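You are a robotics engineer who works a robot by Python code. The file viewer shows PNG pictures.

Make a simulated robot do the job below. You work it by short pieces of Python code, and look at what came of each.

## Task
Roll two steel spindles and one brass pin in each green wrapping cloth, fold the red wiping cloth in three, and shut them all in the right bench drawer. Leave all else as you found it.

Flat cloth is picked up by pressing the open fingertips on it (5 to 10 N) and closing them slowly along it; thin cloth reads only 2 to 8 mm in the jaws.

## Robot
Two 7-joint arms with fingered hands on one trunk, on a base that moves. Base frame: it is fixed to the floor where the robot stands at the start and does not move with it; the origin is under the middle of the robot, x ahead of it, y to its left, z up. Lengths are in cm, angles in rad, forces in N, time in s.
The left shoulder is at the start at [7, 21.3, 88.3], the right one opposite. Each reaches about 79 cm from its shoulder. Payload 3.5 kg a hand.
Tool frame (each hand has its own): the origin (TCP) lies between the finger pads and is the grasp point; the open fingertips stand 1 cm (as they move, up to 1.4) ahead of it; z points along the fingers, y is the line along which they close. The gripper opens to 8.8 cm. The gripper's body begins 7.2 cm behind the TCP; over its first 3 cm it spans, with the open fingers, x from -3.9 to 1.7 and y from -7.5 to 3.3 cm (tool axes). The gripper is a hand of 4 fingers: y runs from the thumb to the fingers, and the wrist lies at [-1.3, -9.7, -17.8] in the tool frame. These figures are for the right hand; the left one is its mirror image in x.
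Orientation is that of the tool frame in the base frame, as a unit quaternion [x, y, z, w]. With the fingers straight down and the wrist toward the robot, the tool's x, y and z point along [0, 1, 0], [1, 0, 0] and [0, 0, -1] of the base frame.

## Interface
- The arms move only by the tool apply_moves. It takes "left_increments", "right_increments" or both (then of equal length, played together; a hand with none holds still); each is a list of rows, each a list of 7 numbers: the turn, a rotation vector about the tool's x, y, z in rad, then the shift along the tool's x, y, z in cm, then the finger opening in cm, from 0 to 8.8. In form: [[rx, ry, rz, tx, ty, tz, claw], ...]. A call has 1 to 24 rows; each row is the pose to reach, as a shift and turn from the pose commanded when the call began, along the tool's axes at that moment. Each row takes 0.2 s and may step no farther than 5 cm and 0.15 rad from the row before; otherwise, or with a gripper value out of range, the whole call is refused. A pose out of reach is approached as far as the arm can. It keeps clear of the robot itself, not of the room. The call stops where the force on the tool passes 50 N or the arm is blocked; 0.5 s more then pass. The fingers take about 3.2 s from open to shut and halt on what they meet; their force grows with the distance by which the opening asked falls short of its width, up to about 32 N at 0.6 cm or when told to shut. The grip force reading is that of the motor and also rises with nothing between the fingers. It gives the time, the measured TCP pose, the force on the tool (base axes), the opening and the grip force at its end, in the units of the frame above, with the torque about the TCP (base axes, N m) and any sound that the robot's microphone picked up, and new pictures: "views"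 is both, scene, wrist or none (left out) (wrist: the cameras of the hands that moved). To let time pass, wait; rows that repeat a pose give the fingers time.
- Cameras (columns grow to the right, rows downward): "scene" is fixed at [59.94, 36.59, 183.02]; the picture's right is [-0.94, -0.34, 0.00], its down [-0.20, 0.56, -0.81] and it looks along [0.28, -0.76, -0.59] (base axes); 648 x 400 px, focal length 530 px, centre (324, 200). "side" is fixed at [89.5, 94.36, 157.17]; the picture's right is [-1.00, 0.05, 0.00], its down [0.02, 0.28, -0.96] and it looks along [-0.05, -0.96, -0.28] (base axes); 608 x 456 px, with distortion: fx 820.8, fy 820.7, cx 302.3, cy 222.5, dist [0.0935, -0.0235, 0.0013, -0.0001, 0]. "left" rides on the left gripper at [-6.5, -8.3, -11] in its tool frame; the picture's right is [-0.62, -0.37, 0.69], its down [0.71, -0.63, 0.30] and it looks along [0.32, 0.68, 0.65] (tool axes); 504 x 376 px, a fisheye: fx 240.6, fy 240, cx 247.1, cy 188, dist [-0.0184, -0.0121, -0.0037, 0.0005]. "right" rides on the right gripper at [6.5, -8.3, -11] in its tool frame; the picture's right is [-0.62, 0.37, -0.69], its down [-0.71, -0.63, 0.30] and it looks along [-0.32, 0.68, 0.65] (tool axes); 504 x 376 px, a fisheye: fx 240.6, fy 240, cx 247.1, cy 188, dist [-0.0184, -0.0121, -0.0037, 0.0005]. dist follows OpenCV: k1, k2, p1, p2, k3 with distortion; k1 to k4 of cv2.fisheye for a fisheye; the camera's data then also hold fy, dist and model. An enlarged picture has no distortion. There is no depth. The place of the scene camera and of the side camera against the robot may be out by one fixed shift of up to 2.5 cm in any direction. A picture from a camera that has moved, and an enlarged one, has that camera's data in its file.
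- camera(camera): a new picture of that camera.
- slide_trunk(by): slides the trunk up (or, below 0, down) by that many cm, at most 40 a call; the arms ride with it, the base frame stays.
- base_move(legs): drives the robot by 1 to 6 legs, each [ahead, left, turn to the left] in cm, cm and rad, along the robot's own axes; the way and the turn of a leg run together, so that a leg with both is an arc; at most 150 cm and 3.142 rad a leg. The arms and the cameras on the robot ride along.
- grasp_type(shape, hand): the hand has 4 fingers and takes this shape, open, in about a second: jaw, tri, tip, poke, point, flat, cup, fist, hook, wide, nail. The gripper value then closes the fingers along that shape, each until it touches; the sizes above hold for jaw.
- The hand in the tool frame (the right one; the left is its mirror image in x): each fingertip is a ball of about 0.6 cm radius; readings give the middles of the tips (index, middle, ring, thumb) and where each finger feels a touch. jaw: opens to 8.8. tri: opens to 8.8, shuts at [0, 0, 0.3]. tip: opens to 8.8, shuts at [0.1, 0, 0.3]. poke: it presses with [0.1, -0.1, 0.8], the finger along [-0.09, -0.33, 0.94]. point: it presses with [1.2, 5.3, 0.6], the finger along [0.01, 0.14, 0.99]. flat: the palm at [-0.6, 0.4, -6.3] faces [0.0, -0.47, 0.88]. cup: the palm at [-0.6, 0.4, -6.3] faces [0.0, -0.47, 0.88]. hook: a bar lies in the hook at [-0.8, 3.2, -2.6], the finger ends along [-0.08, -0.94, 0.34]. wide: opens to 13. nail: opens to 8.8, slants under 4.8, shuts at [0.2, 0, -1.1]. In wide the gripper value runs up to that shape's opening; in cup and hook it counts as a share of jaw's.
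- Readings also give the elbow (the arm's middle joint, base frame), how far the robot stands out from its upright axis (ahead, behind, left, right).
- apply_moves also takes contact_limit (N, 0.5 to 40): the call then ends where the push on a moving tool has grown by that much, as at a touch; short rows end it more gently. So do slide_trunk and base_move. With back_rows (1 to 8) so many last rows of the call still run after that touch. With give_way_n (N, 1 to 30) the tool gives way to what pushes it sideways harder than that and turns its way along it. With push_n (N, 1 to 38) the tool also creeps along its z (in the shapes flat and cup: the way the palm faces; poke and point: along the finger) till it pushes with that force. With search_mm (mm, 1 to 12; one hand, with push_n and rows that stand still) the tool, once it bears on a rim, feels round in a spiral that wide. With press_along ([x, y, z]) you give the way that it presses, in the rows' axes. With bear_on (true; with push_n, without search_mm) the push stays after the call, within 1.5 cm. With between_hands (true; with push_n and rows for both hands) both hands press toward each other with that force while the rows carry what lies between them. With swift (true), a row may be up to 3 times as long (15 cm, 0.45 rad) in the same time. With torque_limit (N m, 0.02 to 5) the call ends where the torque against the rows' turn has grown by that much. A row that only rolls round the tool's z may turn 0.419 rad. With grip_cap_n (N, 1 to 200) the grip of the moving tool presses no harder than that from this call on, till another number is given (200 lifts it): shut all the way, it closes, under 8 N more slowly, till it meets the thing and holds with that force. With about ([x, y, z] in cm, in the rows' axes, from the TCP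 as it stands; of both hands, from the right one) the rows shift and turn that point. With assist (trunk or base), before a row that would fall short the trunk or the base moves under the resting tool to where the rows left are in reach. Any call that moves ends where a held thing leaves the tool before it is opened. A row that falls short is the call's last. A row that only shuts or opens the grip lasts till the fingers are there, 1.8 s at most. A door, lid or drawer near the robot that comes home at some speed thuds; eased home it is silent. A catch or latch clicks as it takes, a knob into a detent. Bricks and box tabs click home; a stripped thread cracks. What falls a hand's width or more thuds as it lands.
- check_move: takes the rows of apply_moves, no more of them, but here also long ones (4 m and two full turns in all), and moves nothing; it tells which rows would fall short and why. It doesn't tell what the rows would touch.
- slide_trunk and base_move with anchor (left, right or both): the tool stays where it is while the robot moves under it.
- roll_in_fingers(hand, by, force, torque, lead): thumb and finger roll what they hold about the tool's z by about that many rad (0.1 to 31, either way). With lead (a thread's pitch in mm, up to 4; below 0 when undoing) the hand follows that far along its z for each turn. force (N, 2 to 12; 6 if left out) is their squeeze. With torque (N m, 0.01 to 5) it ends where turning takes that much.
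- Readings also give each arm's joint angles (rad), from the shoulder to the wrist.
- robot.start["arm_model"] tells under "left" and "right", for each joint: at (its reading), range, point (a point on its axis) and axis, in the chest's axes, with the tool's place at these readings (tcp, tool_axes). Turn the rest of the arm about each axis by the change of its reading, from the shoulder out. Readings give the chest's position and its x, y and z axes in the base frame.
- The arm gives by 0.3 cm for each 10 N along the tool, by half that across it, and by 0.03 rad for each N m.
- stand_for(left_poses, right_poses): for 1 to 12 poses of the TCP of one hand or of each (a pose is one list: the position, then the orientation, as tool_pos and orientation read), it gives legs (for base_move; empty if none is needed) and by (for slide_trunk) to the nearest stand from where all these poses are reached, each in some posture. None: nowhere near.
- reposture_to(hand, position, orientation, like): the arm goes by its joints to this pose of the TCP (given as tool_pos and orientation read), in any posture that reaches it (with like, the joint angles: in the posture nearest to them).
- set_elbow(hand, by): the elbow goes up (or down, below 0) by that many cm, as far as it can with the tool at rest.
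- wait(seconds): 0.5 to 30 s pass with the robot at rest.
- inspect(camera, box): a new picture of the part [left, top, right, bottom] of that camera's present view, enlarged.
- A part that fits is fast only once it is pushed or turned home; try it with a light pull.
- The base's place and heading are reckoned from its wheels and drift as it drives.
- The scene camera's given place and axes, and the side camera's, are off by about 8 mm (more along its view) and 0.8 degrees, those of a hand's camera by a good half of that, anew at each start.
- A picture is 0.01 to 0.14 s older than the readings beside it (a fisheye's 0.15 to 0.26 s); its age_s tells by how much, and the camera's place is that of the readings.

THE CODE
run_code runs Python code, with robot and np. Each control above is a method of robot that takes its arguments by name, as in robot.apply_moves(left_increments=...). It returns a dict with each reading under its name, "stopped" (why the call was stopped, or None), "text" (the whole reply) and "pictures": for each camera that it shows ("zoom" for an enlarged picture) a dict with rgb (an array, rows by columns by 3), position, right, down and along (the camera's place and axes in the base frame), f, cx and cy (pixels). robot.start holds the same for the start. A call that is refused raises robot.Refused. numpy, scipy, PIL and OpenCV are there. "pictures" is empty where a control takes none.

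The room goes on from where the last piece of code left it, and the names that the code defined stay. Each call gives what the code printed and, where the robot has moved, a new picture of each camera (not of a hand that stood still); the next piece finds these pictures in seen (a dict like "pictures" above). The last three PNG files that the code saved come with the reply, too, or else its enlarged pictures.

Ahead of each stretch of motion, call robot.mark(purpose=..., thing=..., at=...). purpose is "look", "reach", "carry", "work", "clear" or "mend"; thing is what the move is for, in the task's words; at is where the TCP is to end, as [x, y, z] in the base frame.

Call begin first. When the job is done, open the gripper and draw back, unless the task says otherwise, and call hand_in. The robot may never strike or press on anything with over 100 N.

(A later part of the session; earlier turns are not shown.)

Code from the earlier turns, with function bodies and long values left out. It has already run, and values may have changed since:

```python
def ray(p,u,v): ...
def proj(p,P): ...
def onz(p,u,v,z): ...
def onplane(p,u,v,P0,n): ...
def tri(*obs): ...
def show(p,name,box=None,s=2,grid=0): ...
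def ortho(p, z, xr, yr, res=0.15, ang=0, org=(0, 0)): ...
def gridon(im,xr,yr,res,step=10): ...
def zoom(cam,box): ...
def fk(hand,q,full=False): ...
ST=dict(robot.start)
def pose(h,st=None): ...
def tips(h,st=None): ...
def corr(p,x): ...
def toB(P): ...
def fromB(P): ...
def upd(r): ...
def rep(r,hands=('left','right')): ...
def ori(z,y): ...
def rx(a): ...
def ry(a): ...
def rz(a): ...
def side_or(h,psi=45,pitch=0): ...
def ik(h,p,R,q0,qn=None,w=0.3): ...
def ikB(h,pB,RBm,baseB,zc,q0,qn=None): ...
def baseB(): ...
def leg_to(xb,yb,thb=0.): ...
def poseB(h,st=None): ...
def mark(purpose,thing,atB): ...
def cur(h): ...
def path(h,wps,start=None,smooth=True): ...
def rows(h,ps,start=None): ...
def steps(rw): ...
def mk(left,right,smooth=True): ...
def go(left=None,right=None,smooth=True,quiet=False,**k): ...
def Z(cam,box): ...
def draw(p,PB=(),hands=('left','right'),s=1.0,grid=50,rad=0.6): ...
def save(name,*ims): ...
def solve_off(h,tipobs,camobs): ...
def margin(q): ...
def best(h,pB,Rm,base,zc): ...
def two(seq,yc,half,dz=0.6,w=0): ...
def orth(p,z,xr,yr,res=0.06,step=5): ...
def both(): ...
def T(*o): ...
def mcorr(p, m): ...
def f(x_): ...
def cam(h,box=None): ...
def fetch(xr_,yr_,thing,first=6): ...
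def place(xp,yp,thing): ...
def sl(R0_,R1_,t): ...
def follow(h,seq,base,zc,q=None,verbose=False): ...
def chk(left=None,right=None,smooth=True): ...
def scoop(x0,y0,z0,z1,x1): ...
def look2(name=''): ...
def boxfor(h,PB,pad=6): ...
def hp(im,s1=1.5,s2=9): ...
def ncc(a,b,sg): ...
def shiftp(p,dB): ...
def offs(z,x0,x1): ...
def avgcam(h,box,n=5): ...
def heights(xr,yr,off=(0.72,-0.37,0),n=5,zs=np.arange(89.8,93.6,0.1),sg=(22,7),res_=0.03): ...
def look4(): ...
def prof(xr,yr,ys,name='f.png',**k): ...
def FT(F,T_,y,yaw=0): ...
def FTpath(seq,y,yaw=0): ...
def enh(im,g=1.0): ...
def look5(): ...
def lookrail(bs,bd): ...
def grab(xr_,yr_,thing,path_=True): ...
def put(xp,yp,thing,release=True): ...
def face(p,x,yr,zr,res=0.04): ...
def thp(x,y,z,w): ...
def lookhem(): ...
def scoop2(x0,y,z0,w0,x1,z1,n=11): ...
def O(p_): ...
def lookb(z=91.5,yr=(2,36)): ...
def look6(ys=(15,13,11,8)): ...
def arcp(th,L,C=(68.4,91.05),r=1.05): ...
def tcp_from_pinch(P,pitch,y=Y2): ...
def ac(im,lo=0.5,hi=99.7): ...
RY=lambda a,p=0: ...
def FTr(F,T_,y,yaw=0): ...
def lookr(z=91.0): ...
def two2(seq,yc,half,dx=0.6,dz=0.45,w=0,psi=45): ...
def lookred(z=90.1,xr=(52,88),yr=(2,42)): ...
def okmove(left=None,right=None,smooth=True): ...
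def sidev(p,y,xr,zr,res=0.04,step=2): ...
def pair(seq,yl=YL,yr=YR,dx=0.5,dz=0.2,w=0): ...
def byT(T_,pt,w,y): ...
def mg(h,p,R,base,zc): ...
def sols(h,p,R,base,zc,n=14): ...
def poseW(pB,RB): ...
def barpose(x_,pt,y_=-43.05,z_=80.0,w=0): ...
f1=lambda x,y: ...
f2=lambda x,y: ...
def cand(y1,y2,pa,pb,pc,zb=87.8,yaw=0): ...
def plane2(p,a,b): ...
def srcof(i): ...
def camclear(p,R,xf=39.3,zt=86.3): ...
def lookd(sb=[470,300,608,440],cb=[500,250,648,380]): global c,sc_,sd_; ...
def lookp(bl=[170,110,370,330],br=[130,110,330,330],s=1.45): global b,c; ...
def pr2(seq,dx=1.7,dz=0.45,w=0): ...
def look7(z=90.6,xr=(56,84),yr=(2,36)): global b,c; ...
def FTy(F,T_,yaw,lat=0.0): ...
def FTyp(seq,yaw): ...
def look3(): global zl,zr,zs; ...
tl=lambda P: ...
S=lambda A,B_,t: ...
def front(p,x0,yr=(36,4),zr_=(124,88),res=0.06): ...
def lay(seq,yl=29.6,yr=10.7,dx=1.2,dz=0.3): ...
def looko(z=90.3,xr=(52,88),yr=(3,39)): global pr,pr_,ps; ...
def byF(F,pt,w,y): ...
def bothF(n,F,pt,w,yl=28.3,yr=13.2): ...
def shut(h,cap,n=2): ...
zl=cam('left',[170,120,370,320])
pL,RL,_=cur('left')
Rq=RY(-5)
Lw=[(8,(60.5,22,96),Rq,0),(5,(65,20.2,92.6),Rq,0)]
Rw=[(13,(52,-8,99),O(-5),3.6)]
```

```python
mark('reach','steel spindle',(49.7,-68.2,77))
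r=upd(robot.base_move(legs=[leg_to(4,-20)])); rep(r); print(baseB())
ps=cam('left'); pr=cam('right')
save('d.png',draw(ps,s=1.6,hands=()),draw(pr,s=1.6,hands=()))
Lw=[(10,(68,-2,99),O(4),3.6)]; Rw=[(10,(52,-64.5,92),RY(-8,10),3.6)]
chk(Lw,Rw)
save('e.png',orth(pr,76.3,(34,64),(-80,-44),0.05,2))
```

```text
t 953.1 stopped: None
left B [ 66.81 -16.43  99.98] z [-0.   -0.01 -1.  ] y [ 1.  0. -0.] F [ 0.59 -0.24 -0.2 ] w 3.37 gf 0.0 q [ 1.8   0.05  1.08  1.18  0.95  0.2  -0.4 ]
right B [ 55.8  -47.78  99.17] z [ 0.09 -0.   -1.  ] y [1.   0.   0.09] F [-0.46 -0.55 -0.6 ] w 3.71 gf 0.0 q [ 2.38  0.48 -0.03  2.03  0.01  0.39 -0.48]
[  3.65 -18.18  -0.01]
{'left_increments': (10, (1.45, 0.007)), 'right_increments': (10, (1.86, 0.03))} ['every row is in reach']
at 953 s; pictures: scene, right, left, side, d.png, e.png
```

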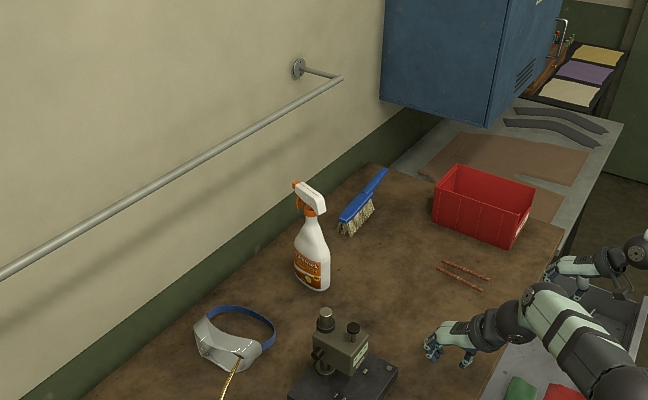

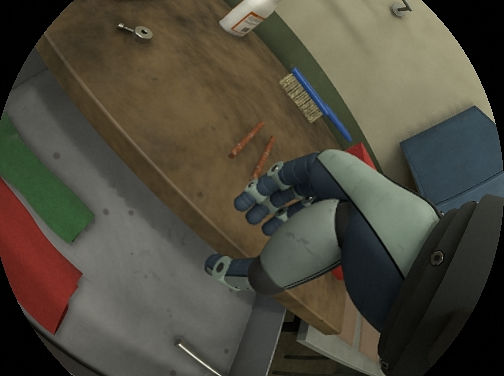

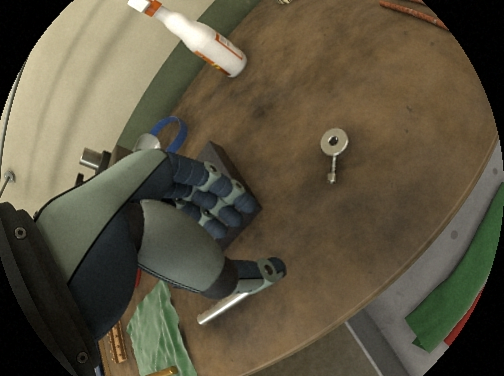

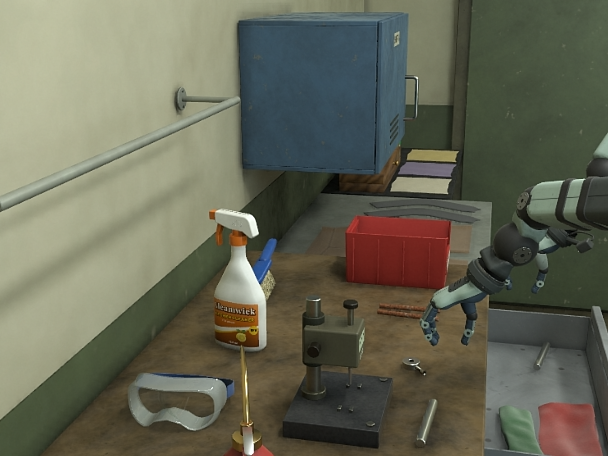

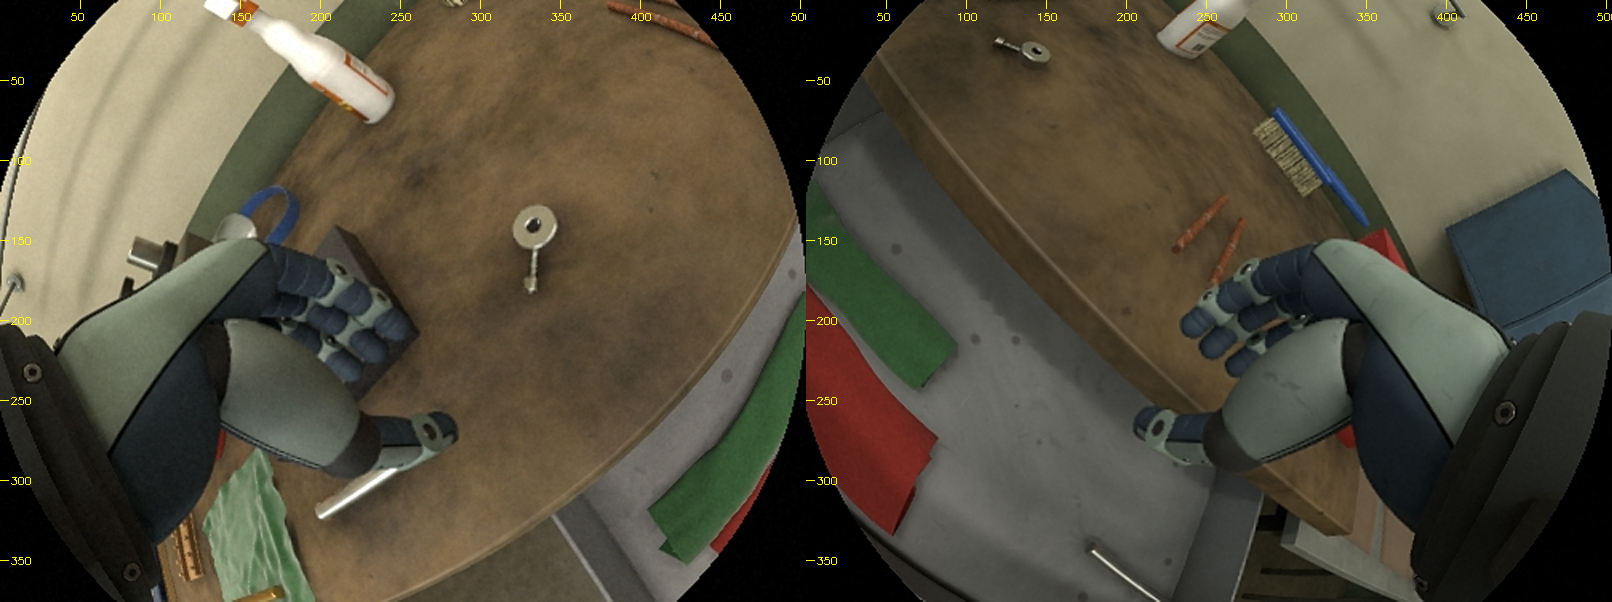

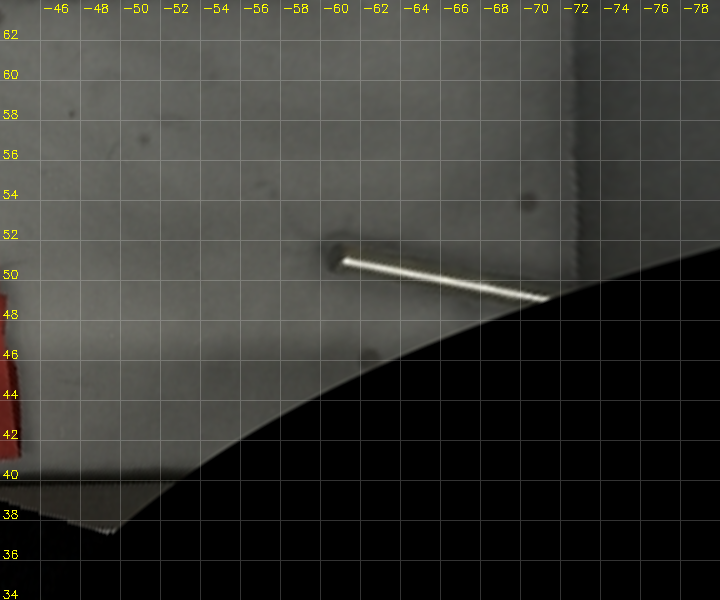

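```python
for pt in (0,5,10,15): print(pt,camclear((49.8,-67.3,76),RY(-11,pt),39.9,86.3))
Lw=[(11,(69.0,-3.6,97),O(0),3.6)]; Rw=[(6,(52,-61,96),RY(-7,6),3.6),(5,(50.2,-66.5,86),RY(-11,12),3.6)]
mark('reach','steel spindles',(50.2,-66.5,86))
if okmove(Lw,Rw):
    r=go(Lw,Rw)
    ps=cam('left'); pr=cam('right')
    save('d.png',draw(ps,s=1.6,hands=()),draw(pr,s=1.6,hands=()))
    save('e.png',orth(ps,90.8,(60,80),(-14,6),0.03,2),ac(orth(pr,76.0,(38,58),(-77,-57),0.03,2)))
    save('f.png',ac(orth(pr,86.0,(32,52),(-77,-50),0.04,2)))
```

```text
0 1.2
5 2.5
10 3.8
15 5.1
t 955.8 stopped: None
left B [68.98 -3.73 97.07] z [ 0. -0. -1.] y [ 1. -0.  0.] F [ 0.91 -0.26  0.  ] w 3.37 gf 0.0 q [ 1.79  0.35  0.95  1.28  0.73  0.18 -0.59]
right B [ 50.25 -66.67  85.87] z [-0.2   0.04 -0.98] y [ 0.96 -0.19 -0.21] F [-0.34 -0.62 -0.5 ] w 3.71 gf 0.1 q [ 1.99  0.76 -0.17  1.49 -0.12 -0.02 -0.57]
at 956 s; pictures: scene, right, left, side, d.png, e.png, f.png
```

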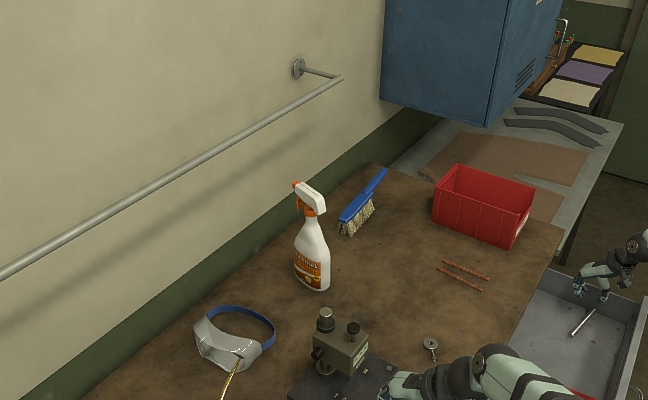

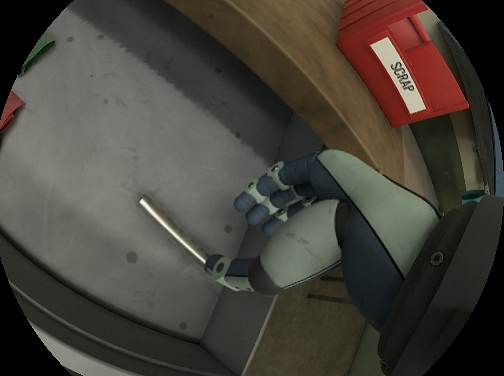

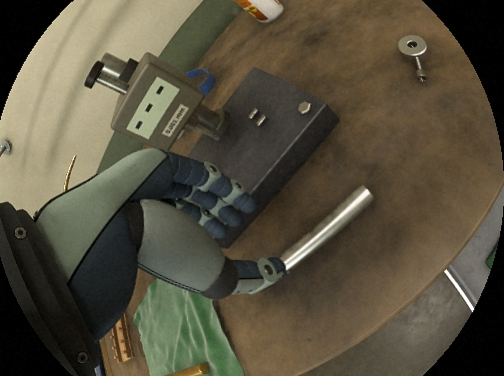

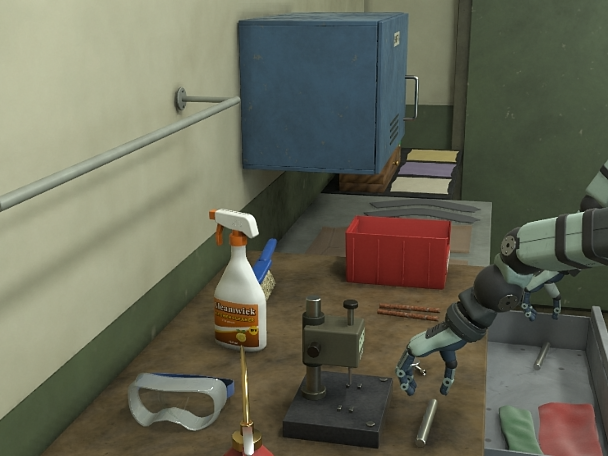

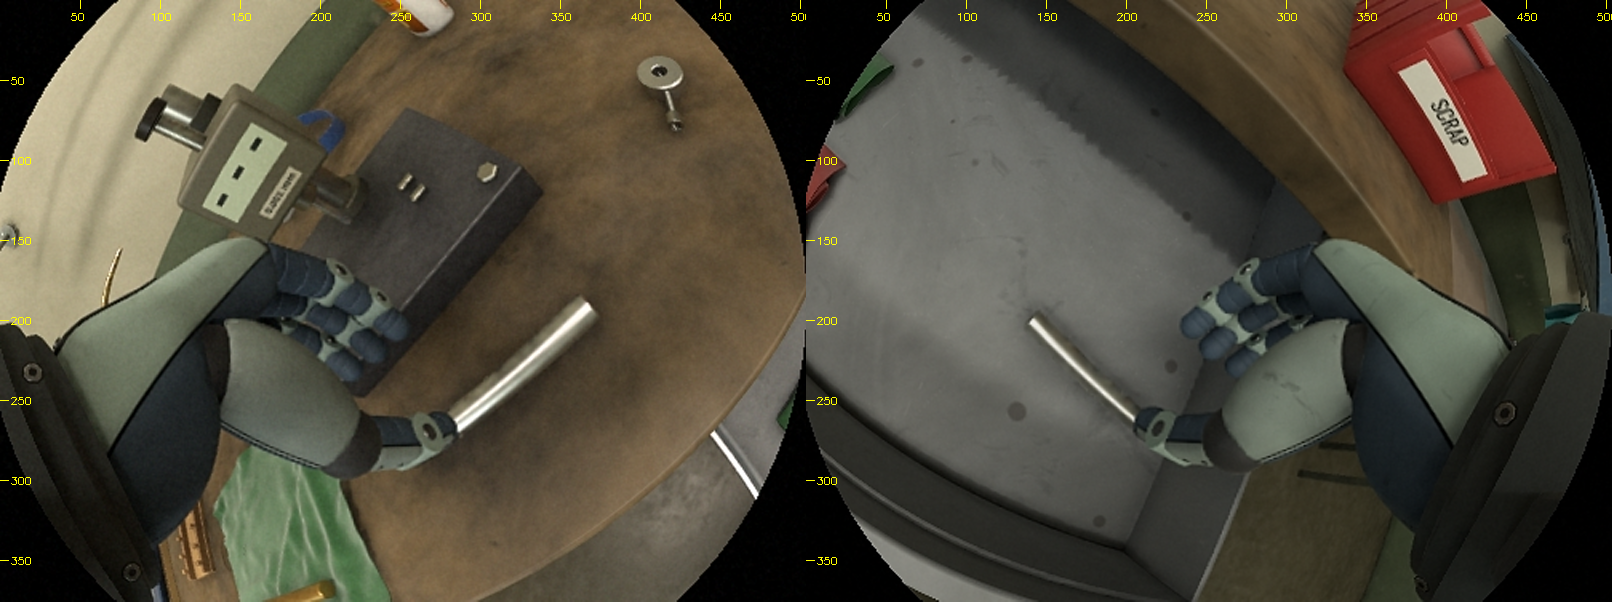

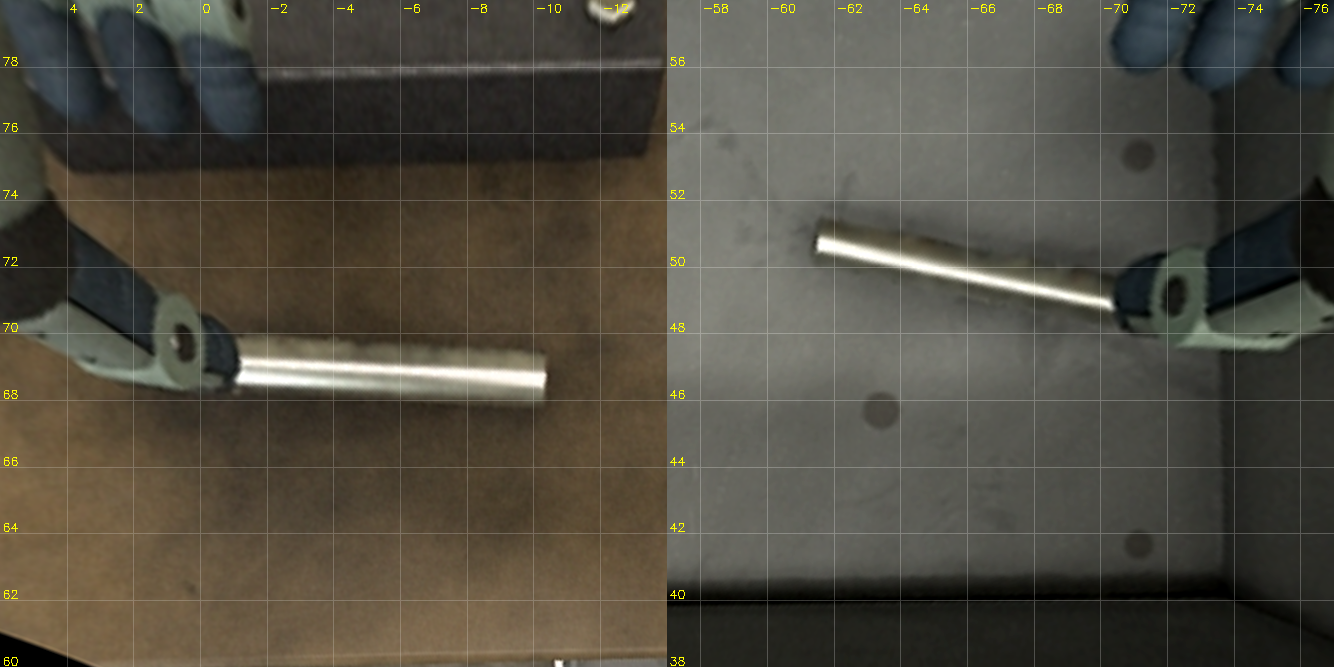

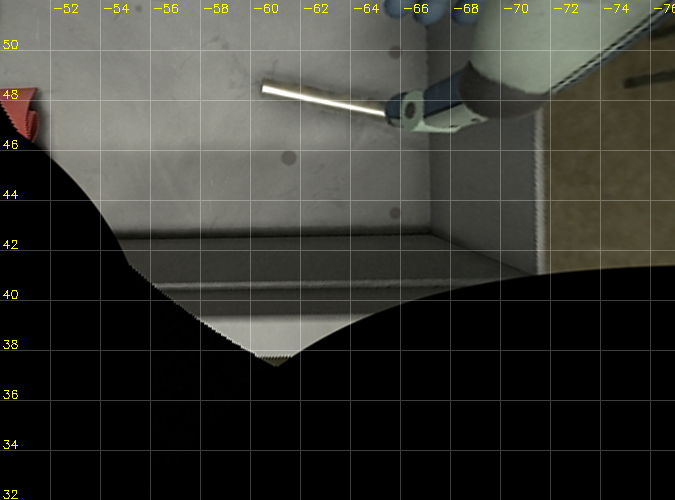

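```python
Ra=RY(-2); Rb=RY(-11.6,8)
Ca=np.array([68.97,-4.2,0]); Cb=np.array([49.5,-67.5,0])
Lw=[(7,Ca+[0,0,91.9],Ra,3.3)]; Rw=[(7,Cb+[0,0,77.0],Rb,3.3)]
mark('reach','steel spindles',Cb+[0,0,76])
if okmove(Lw+[(3,Ca+[0,0,90.4],Ra,3.3)],Rw+[(3,Cb+[0,0,75.2],Rb,3.3)]):
    r=go(Lw,Rw)
    if r['stopped'] is None:
        r=go([(4,Ca+[0,0,90.3],Ra,3.3)],None,smooth=False,contact_limit=2.5)
        r=go(None,[(5,Cb+[0,0,75.1],Rb,3.3)],smooth=False,contact_limit=2.5)
    print([np.round(toB(t),2) for t in tips('left')],[np.round(toB(t),2) for t in tips('right')])
    z3=cam('left',[170,140,370,340]); z4=cam('right',[130,140,330,340]); save('d.png',ac(draw(z3,s=1.4,hands=('left',))),ac(draw(z4,s=1.4,hands=('right',))))
```

```text
t 957.6 stopped: None
left B [69.   -4.26 91.89] z [ 0.    0.01 -1.  ] y [ 1.   -0.04  0.  ] F [0.6  0.07 0.4 ] w 3.2 gf 0.1 q [ 1.67  0.32  0.93  1.2   0.63  0.22 -0.65]
right B [ 49.45 -67.6   77.  ] z [-0.14  0.02 -0.99] y [ 0.97 -0.19 -0.14] F [-0.49 -0.46 -0.5 ] w 3.23 gf 0.1 q [ 1.59  0.78 -0.    1.26 -0.26  0.1  -0.56]
t 958.9 stopped: stopped in row 4 (left hand): the force on the tool changed by as much as was asked; the commanded pose now lies on the row's line, as far along as the tool got
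left B [68.96 -4.16 90.93] z [-0.  0. -1.] y [ 1.   -0.03 -0.  ] F [1.21 0.14 0.7 ] w 3.2 gf 0.0 q [ 1.65  0.31  0.92  1.18  0.61  0.22 -0.66]
left_touch [[-0.78, 2.34, 1.01], None, None, None]
['left_touch: [[-0.78, 2.34, 1.01], -, -, -]']
t 960.2 stopped: stopped in row 4 (right hand): the force on the tool changed by as much as was asked; the commanded pose now lies on the row's line, as far along as the tool got
right B [ 49.5  -67.6   76.23] z [-0.14  0.02 -0.99] y [ 0.97 -0.19 -0.14] F [-0.53 -0.68  0.3 ] w 3.23 gf 0.0 q [ 1.55  0.77  0.01  1.23 -0.26  0.1  -0.55]
right_touch [[0.93, 2.28, 1.01], None, None, None]
['right_touch: [[0.93, 2.28, 1.01], -, -, -]']
[array([71.2 , -4.73, 90.52]), array([71.19, -3.32, 90.63]), array([71.32, -1.89, 90.94]), array([66.67, -4.07, 90.63])] [array([ 51.7 , -67.58,  75.61]), array([ 51.49, -68.88,  75.59]), array([ 51.3 , -70.34,  75.92]), array([ 47.2 , -67.14,  76.28])]
at 960 s; pictures: scene, right, left, side, d.png
```

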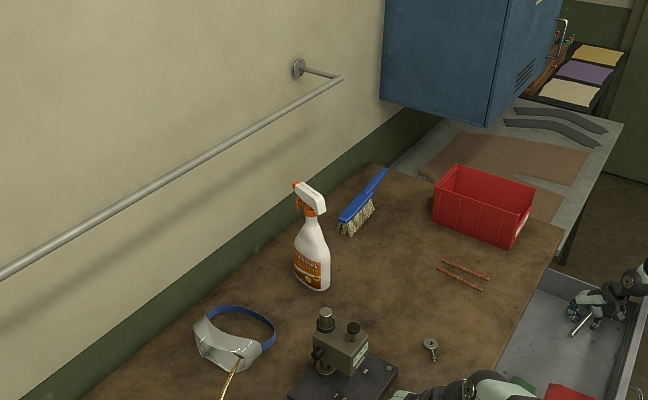

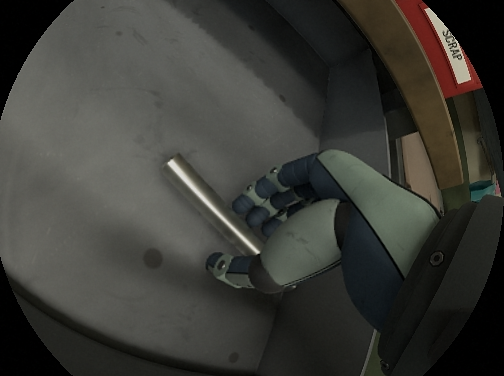

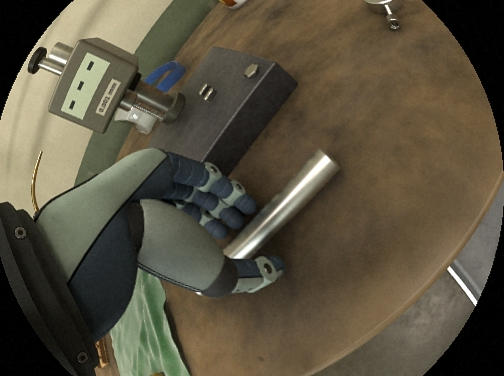

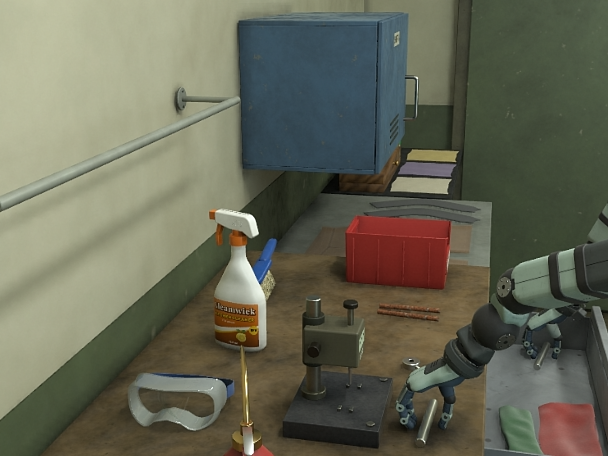

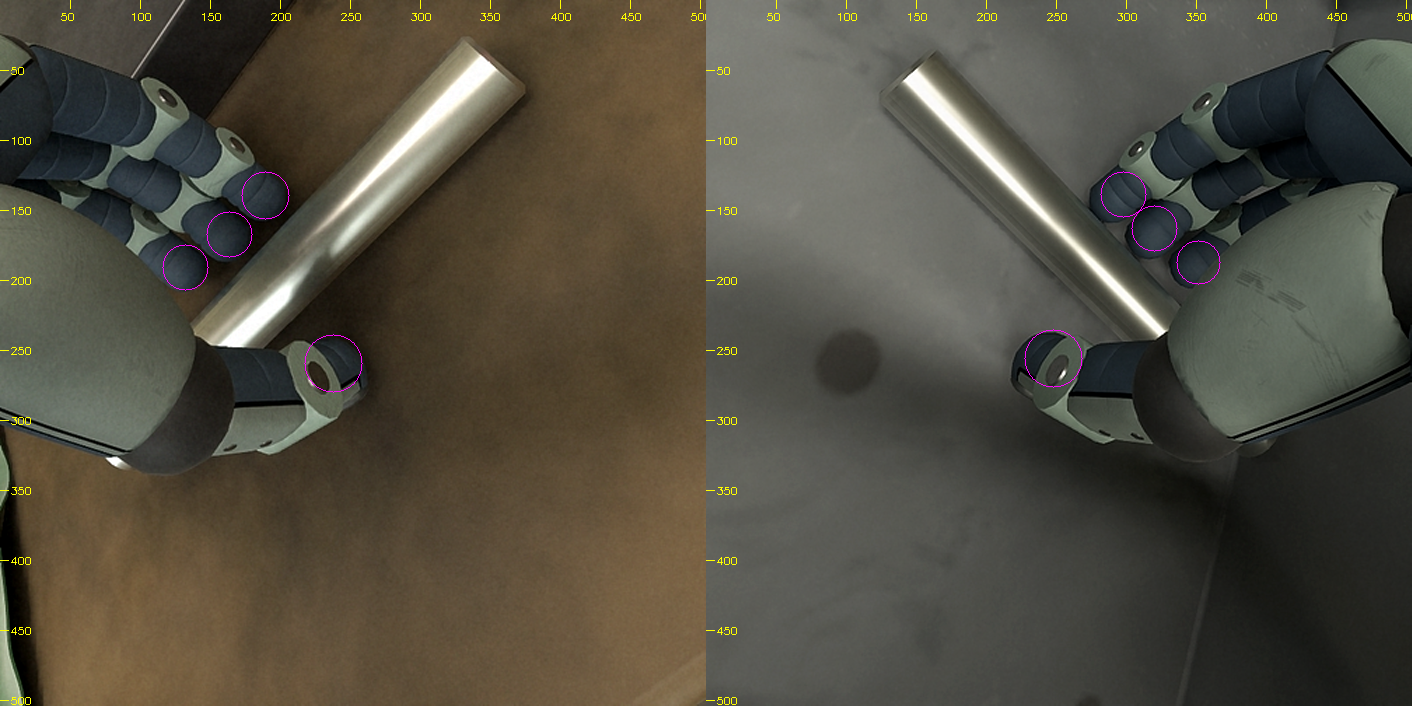

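```python
r=upd(robot.apply_moves(left_increments=[[0,0,0,0,0,0,2.4],[0,0,0,0,0,0,0],[0,0,0,0,0,0,0]],right_increments=[[0,0,0,0,0,0.12,2.4],[0,0,0,0,0,0.12,0],[0,0,0,0,0,0.12,0]],grip_cap_n=15))
if min(ST['left_grip_force'],ST['right_grip_force'])<11: r=upd(robot.wait(seconds=0.7))
rep(r); print(ST['left_fingertips'],ST['right_fingertips'])
z3=cam('left',[170,140,370,340]); z4=cam('right',[130,140,330,340]); save('d.png',ac(draw(z3,s=1.4,hands=('left',))),ac(draw(z4,s=1.4,hands=('right',))))
```

```text
t 962.1 stopped: None
left B [68.93 -4.16 90.94] z [-0.  0. -1.] y [ 1.   -0.04 -0.  ] F [0.36 0.21 0.2 ] w 1.26 gf 15.5 q [ 1.65  0.31  0.92  1.18  0.61  0.22 -0.66]
right B [ 49.43 -67.58  76.18] z [-0.14  0.02 -0.99] y [ 0.97 -0.19 -0.14] F [-0.72 -0.73  1.2 ] w 1.56 gf 15.1 q [ 1.55  0.77  0.01  1.22 -0.26  0.1  -0.55]
left_touch [[-0.6, 0.75, 0.34], [0.93, 0.71, 0.32], [2.3, 0.62, 0.1], [-0.13, -0.87, 0.22]]
right_touch [[0.54, 1.01, 0.28], [-1.04, 0.98, 0.36], [-2.28, 0.89, 0.07], [0.13, -0.61, 0.31]]
[[-0.63, 1.06, 0.27], [0.97, 1.14, 0.29], [2.29, 1.17, 0.04], [-0.13, -1.17, 0.25]] [[0.48, 1.37, 0.29], [-0.99, 1.31, 0.18], [-2.3, 1.24, -0.17], [0.04, -1.01, 0.12]]
at 962 s; pictures: scene, right, left, side, d.png
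```

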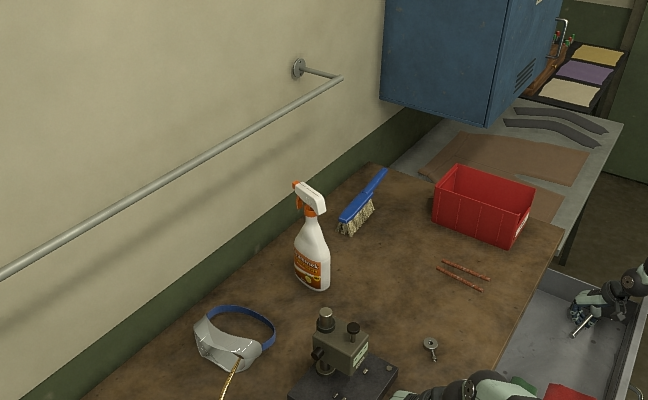

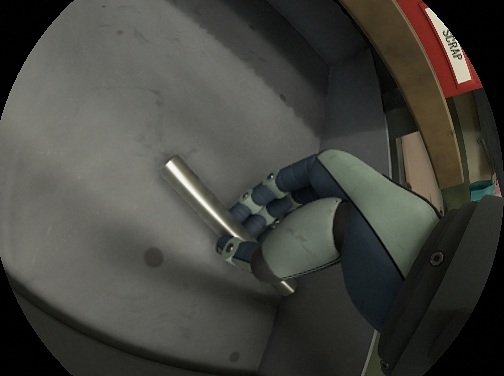

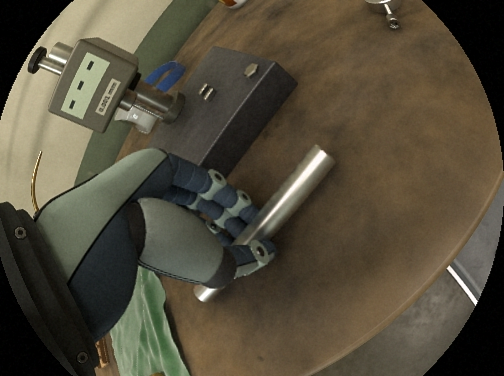

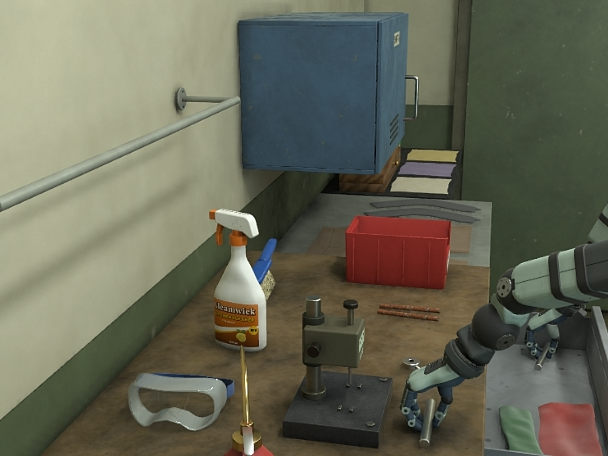

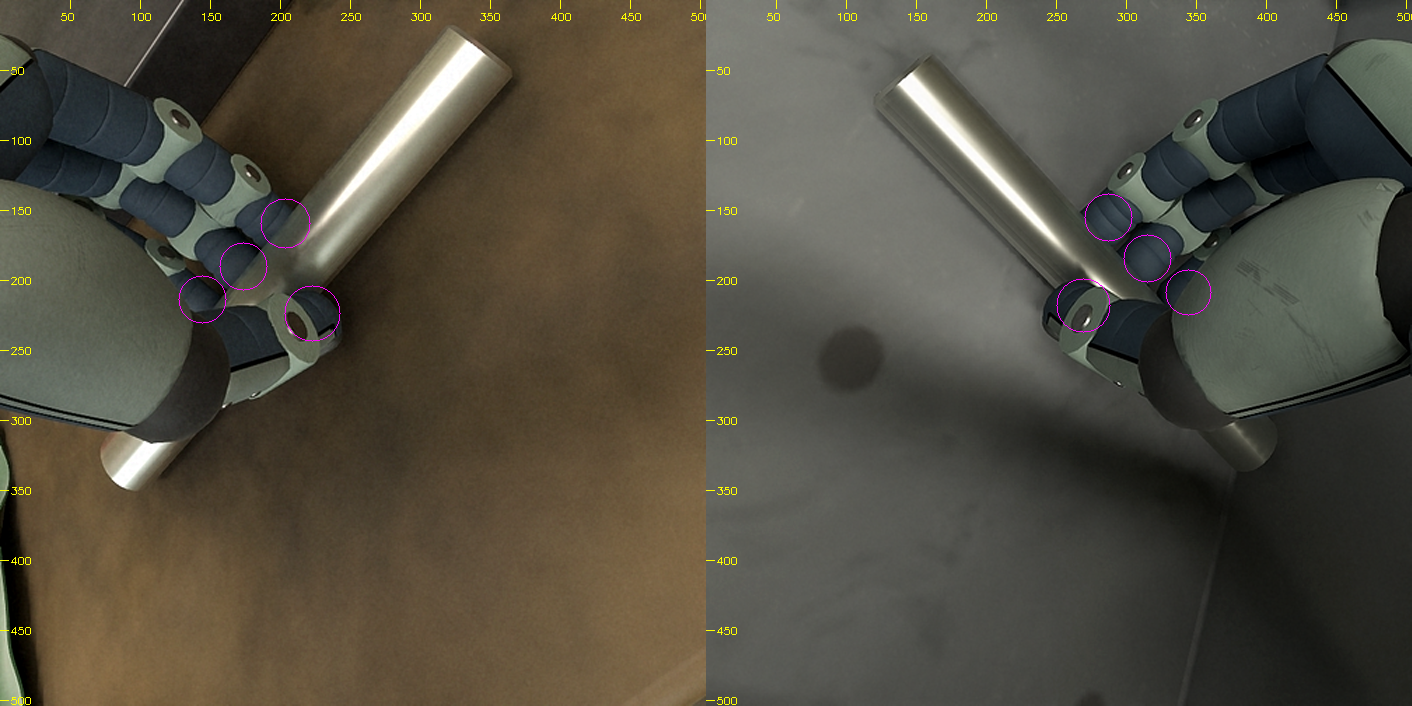

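```python
pl0,Rl0,_=cur('left'); pr0,Rr0,_=cur('right')
Lw=[(3,pl0+[0,0,2],Rl0,0),(8,(66.5,-12,96.5),RY(-2),0),(8,(64.8,-17,96.5),RY(-2),0)]
Rw=[(3,pr0+[0.4,1.0,1.8],Rr0,0),(8,(52.5,-61,92),RY(-7,6),0),(8,(63.5,-46,96.5),RY(0,4),0)]
mark('carry','steel spindles',(68,21,96.5))
if okmove(Lw,Rw):
    r=go(Lw,Rw)
    if r['stopped'] is None and ST['left_grip_width']>0.6 and ST['right_grip_width']>0.6:
        r=upd(robot.base_move(legs=[leg_to(7.0,22.3)])); rep(r); print(baseB())
    looko(90.9)
    zl=cam('left',[170,120,370,320]); zr=cam('right',[130,120,330,320]); pL=cur('left')[0]; pR=cur('right')[0]
    save('f.png',ac(orth(zl,pL[2]-0.3,(pL[0]-5,pL[0]+5),(pL[1]-9,pL[1]+9),0.025,1)),ac(orth(zr,pR[2]-0.3,(pR[0]-5,pR[0]+5),(pR[1]-9,pR[1]+9),0.025,1)))
```

```text
t 963.7 stopped: stopped in row 6 (right hand): the held thing left the tool; the commanded pose is now the measured one
left B [68.45 -5.86 94.58] z [-0.    0.01 -1.  ] y [ 1.   -0.04 -0.  ] F [ 0.7  0.1 -1.8] w 1.22 gf 14.8 q [ 1.74  0.3   0.94  1.25  0.7   0.22 -0.59]
right B [ 50.41 -65.16  82.37] z [-0.13  0.02 -0.99] y [ 0.98 -0.17 -0.13] F [-0.28 -0.81 -0.6 ] w 0.24 gf 0.1 q [ 1.85  0.76 -0.1   1.48 -0.2   0.14 -0.59]
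left_touch [[-0.58, 0.89, 0.31], [0.91, 0.75, 0.26], [2.32, 0.7, 0.16], [-0.04, -0.8, 0.18]]
['left_touch: [[-0.58, 0.89, 0.31], [0.91, 0.75, 0.26], [2.32, 0.7, 0.16], [-0.04, -0.8, 0.18]]']
at 964 s; pictures: scene, right, left, side, d.png, e.png, f.png
```

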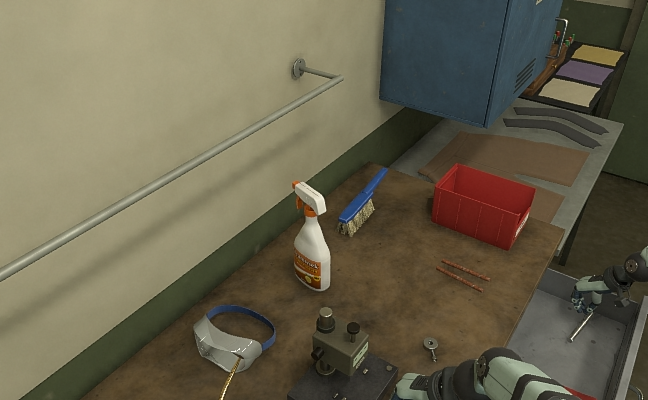

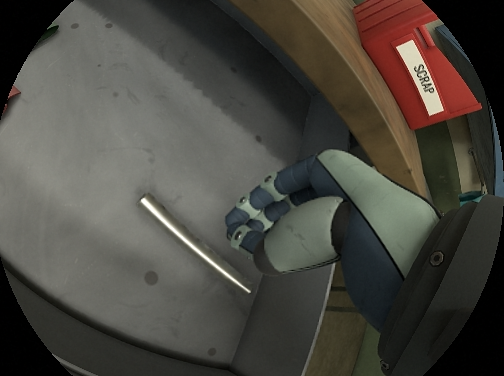

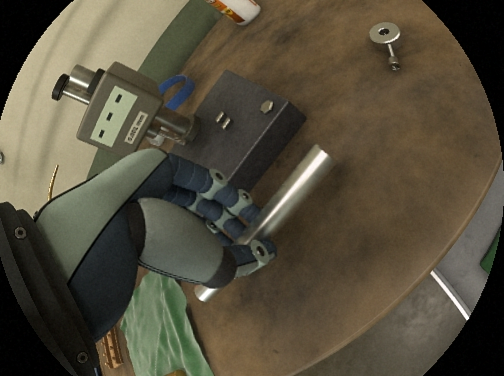

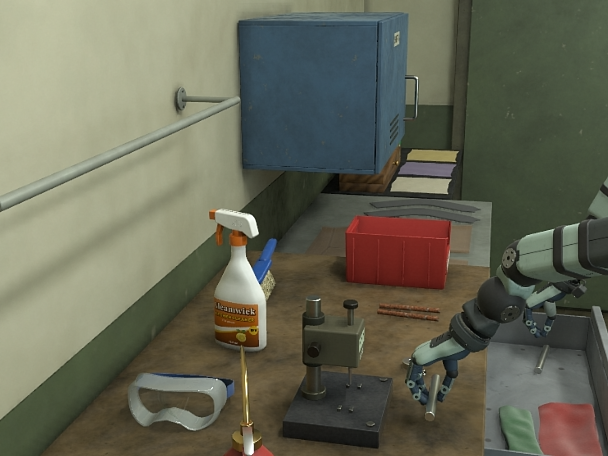

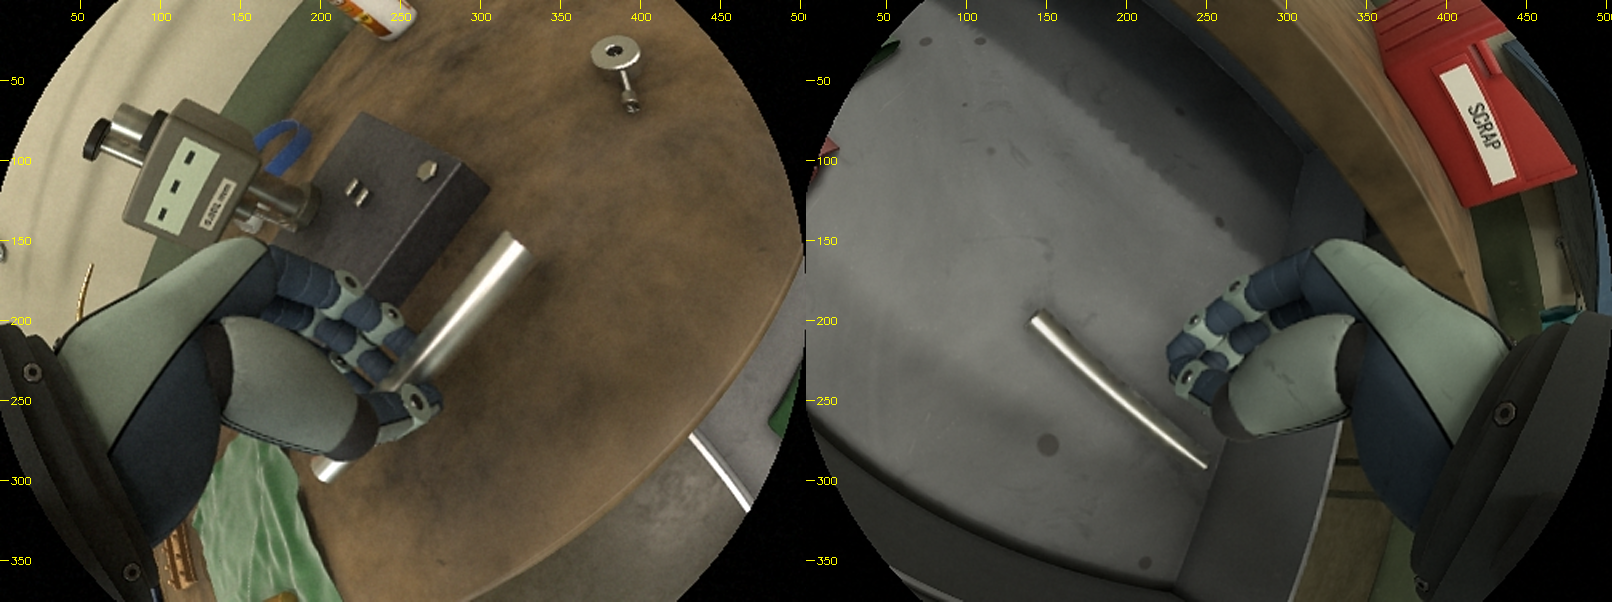

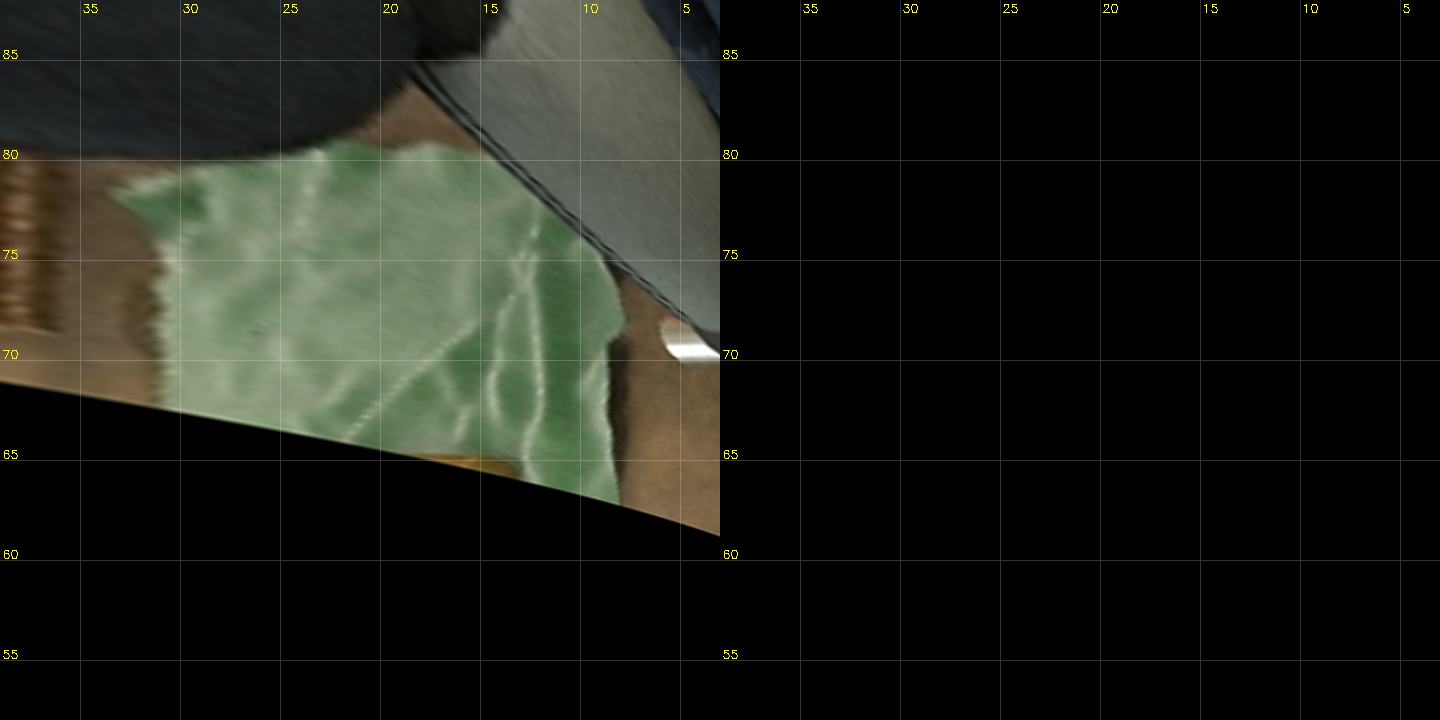

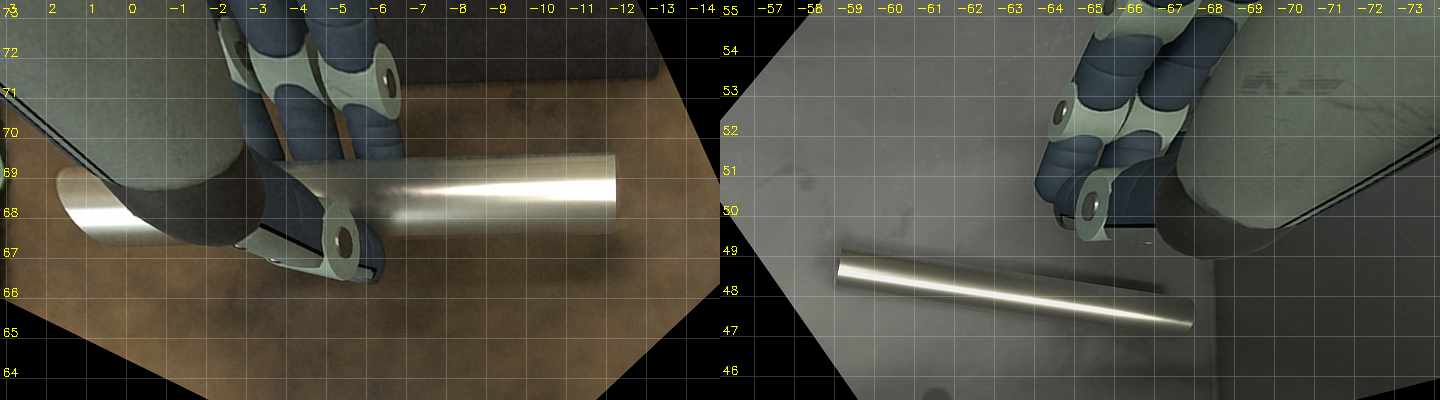

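```python
zr=cam('right',[110,160,290,340]); save('d.png',ac(orth(zr,75.8,(42,58),(-77,-57),0.025,1)))
for pt in (0,2,4): print(pt,camclear((50,-67,75.9),RY(-8,pt),39.4,86.3))
```

```text
0 1.3
2 1.8
4 2.4
at 964 s; pictures: d.png
```

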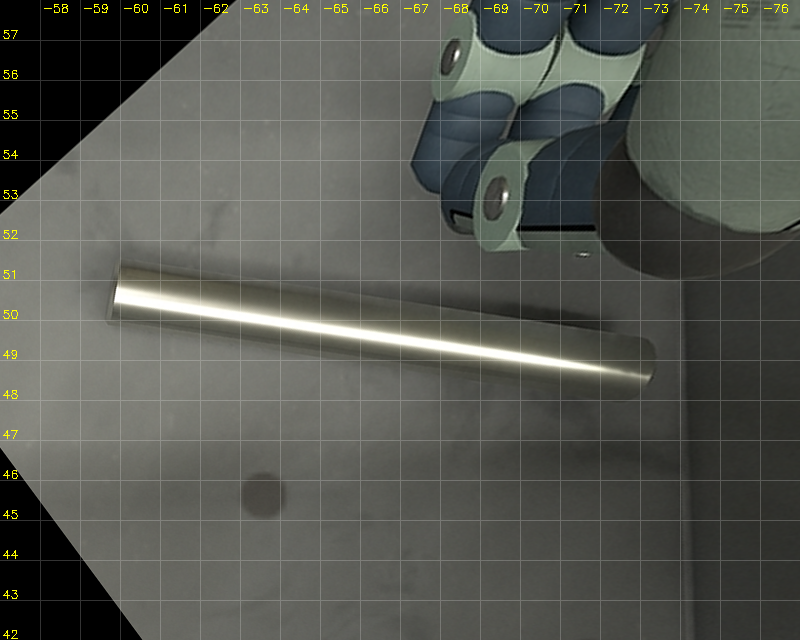

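```python
Rb=RY(-8.2,1); Cb=np.array([49.8,-66.25,0])
mark('mend','steel spindle',Cb+[0,0,75.9])
r=go(None,[(4,Cb+[0.2,0,80.5],RY(-8.2,4),3.2),(3,Cb+[0,0,77.2],Rb,3.2)],quiet=True); print(r['stopped'])
r=go(None,[(5,Cb+[0,0,75.2],Rb,3.2)],smooth=False,contact_limit=3)
print([np.round(toB(t),2) for t in tips('right')])
if r['stopped'] and cur('right')[0][2]<76.2:
    r=upd(robot.apply_moves(right_increments=[[0,0,0,0,0,0.05,2.4],[0,0,0,0,0,0.05,0],[0,0,0,0,0,0.05,0]],grip_cap_n=15))
    if ST['right_grip_force']<11: r=upd(robot.wait(seconds=0.7))
    rep(r,['right']); print(ST['right_fingertips'])
z4=cam('right',[130,140,330,340]); save('d.png',ac(draw(z4,s=1.4,hands=('right',))))
```

```text
None
t 967.1 stopped: stopped in row 5 (right hand): the force on the tool changed by as much as was asked; the commanded pose now lies on the row's line, as far along as the tool got
right B [ 49.88 -66.24  75.93] z [-0.02  0.   -1.  ] y [ 0.99 -0.14 -0.02] F [-0.63 -0.7  -0.1 ] w 3.2 gf 0.0 q [ 1.52  0.79  0.02  1.28 -0.4   0.26 -0.64]
left_touch [[-0.39, 0.94, 0.21], [0.91, 0.8, 0.24], [2.22, 0.68, 0.09], [-0.05, -0.92, 0.19]]
right_touch [[0.78, 2.31, 1.06], None, None, None]
['left_touch: [[-0.39, 0.94, 0.21], [0.91, 0.8, 0.24], [2.22, 0.68, 0.09], [-0.05, -0.92, 0.19]]', 'right_touch: [[0.78, 2.31, 1.06], -, -, -]']
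[array([ 52.14, -66.02,  75.59]), array([ 52.04, -67.45,  75.57]), array([ 51.77, -68.75,  75.91]), array([ 47.6 , -65.98,  75.77])]
t 968.6 stopped: None
right B [ 49.86 -66.22  75.92] z [-0.02  0.   -1.  ] y [ 0.99 -0.14 -0.02] F [-0.56 -0.58  1.5 ] w 1.94 gf 15.0 q [ 1.52  0.79  0.02  1.28 -0.39  0.25 -0.64]
left_touch [[-0.43, 0.94, 0.26], [0.88, 0.8, 0.3], [2.15, 0.76, 0.13], [-0.04, -0.8, 0.18]]
right_touch [[0.48, 1.09, 0.18], [-0.95, 0.96, 0.22], [-2.3, 0.9, 0.07], [0.14, -0.64, 0.06]]
[[0.36, 1.45, 0.24], [-0.86, 1.49, 0.14], [-2.32, 1.45, 0.03], [0.08, -0.93, 0.01]]
at 969 s; pictures: scene, right, side, d.png
```

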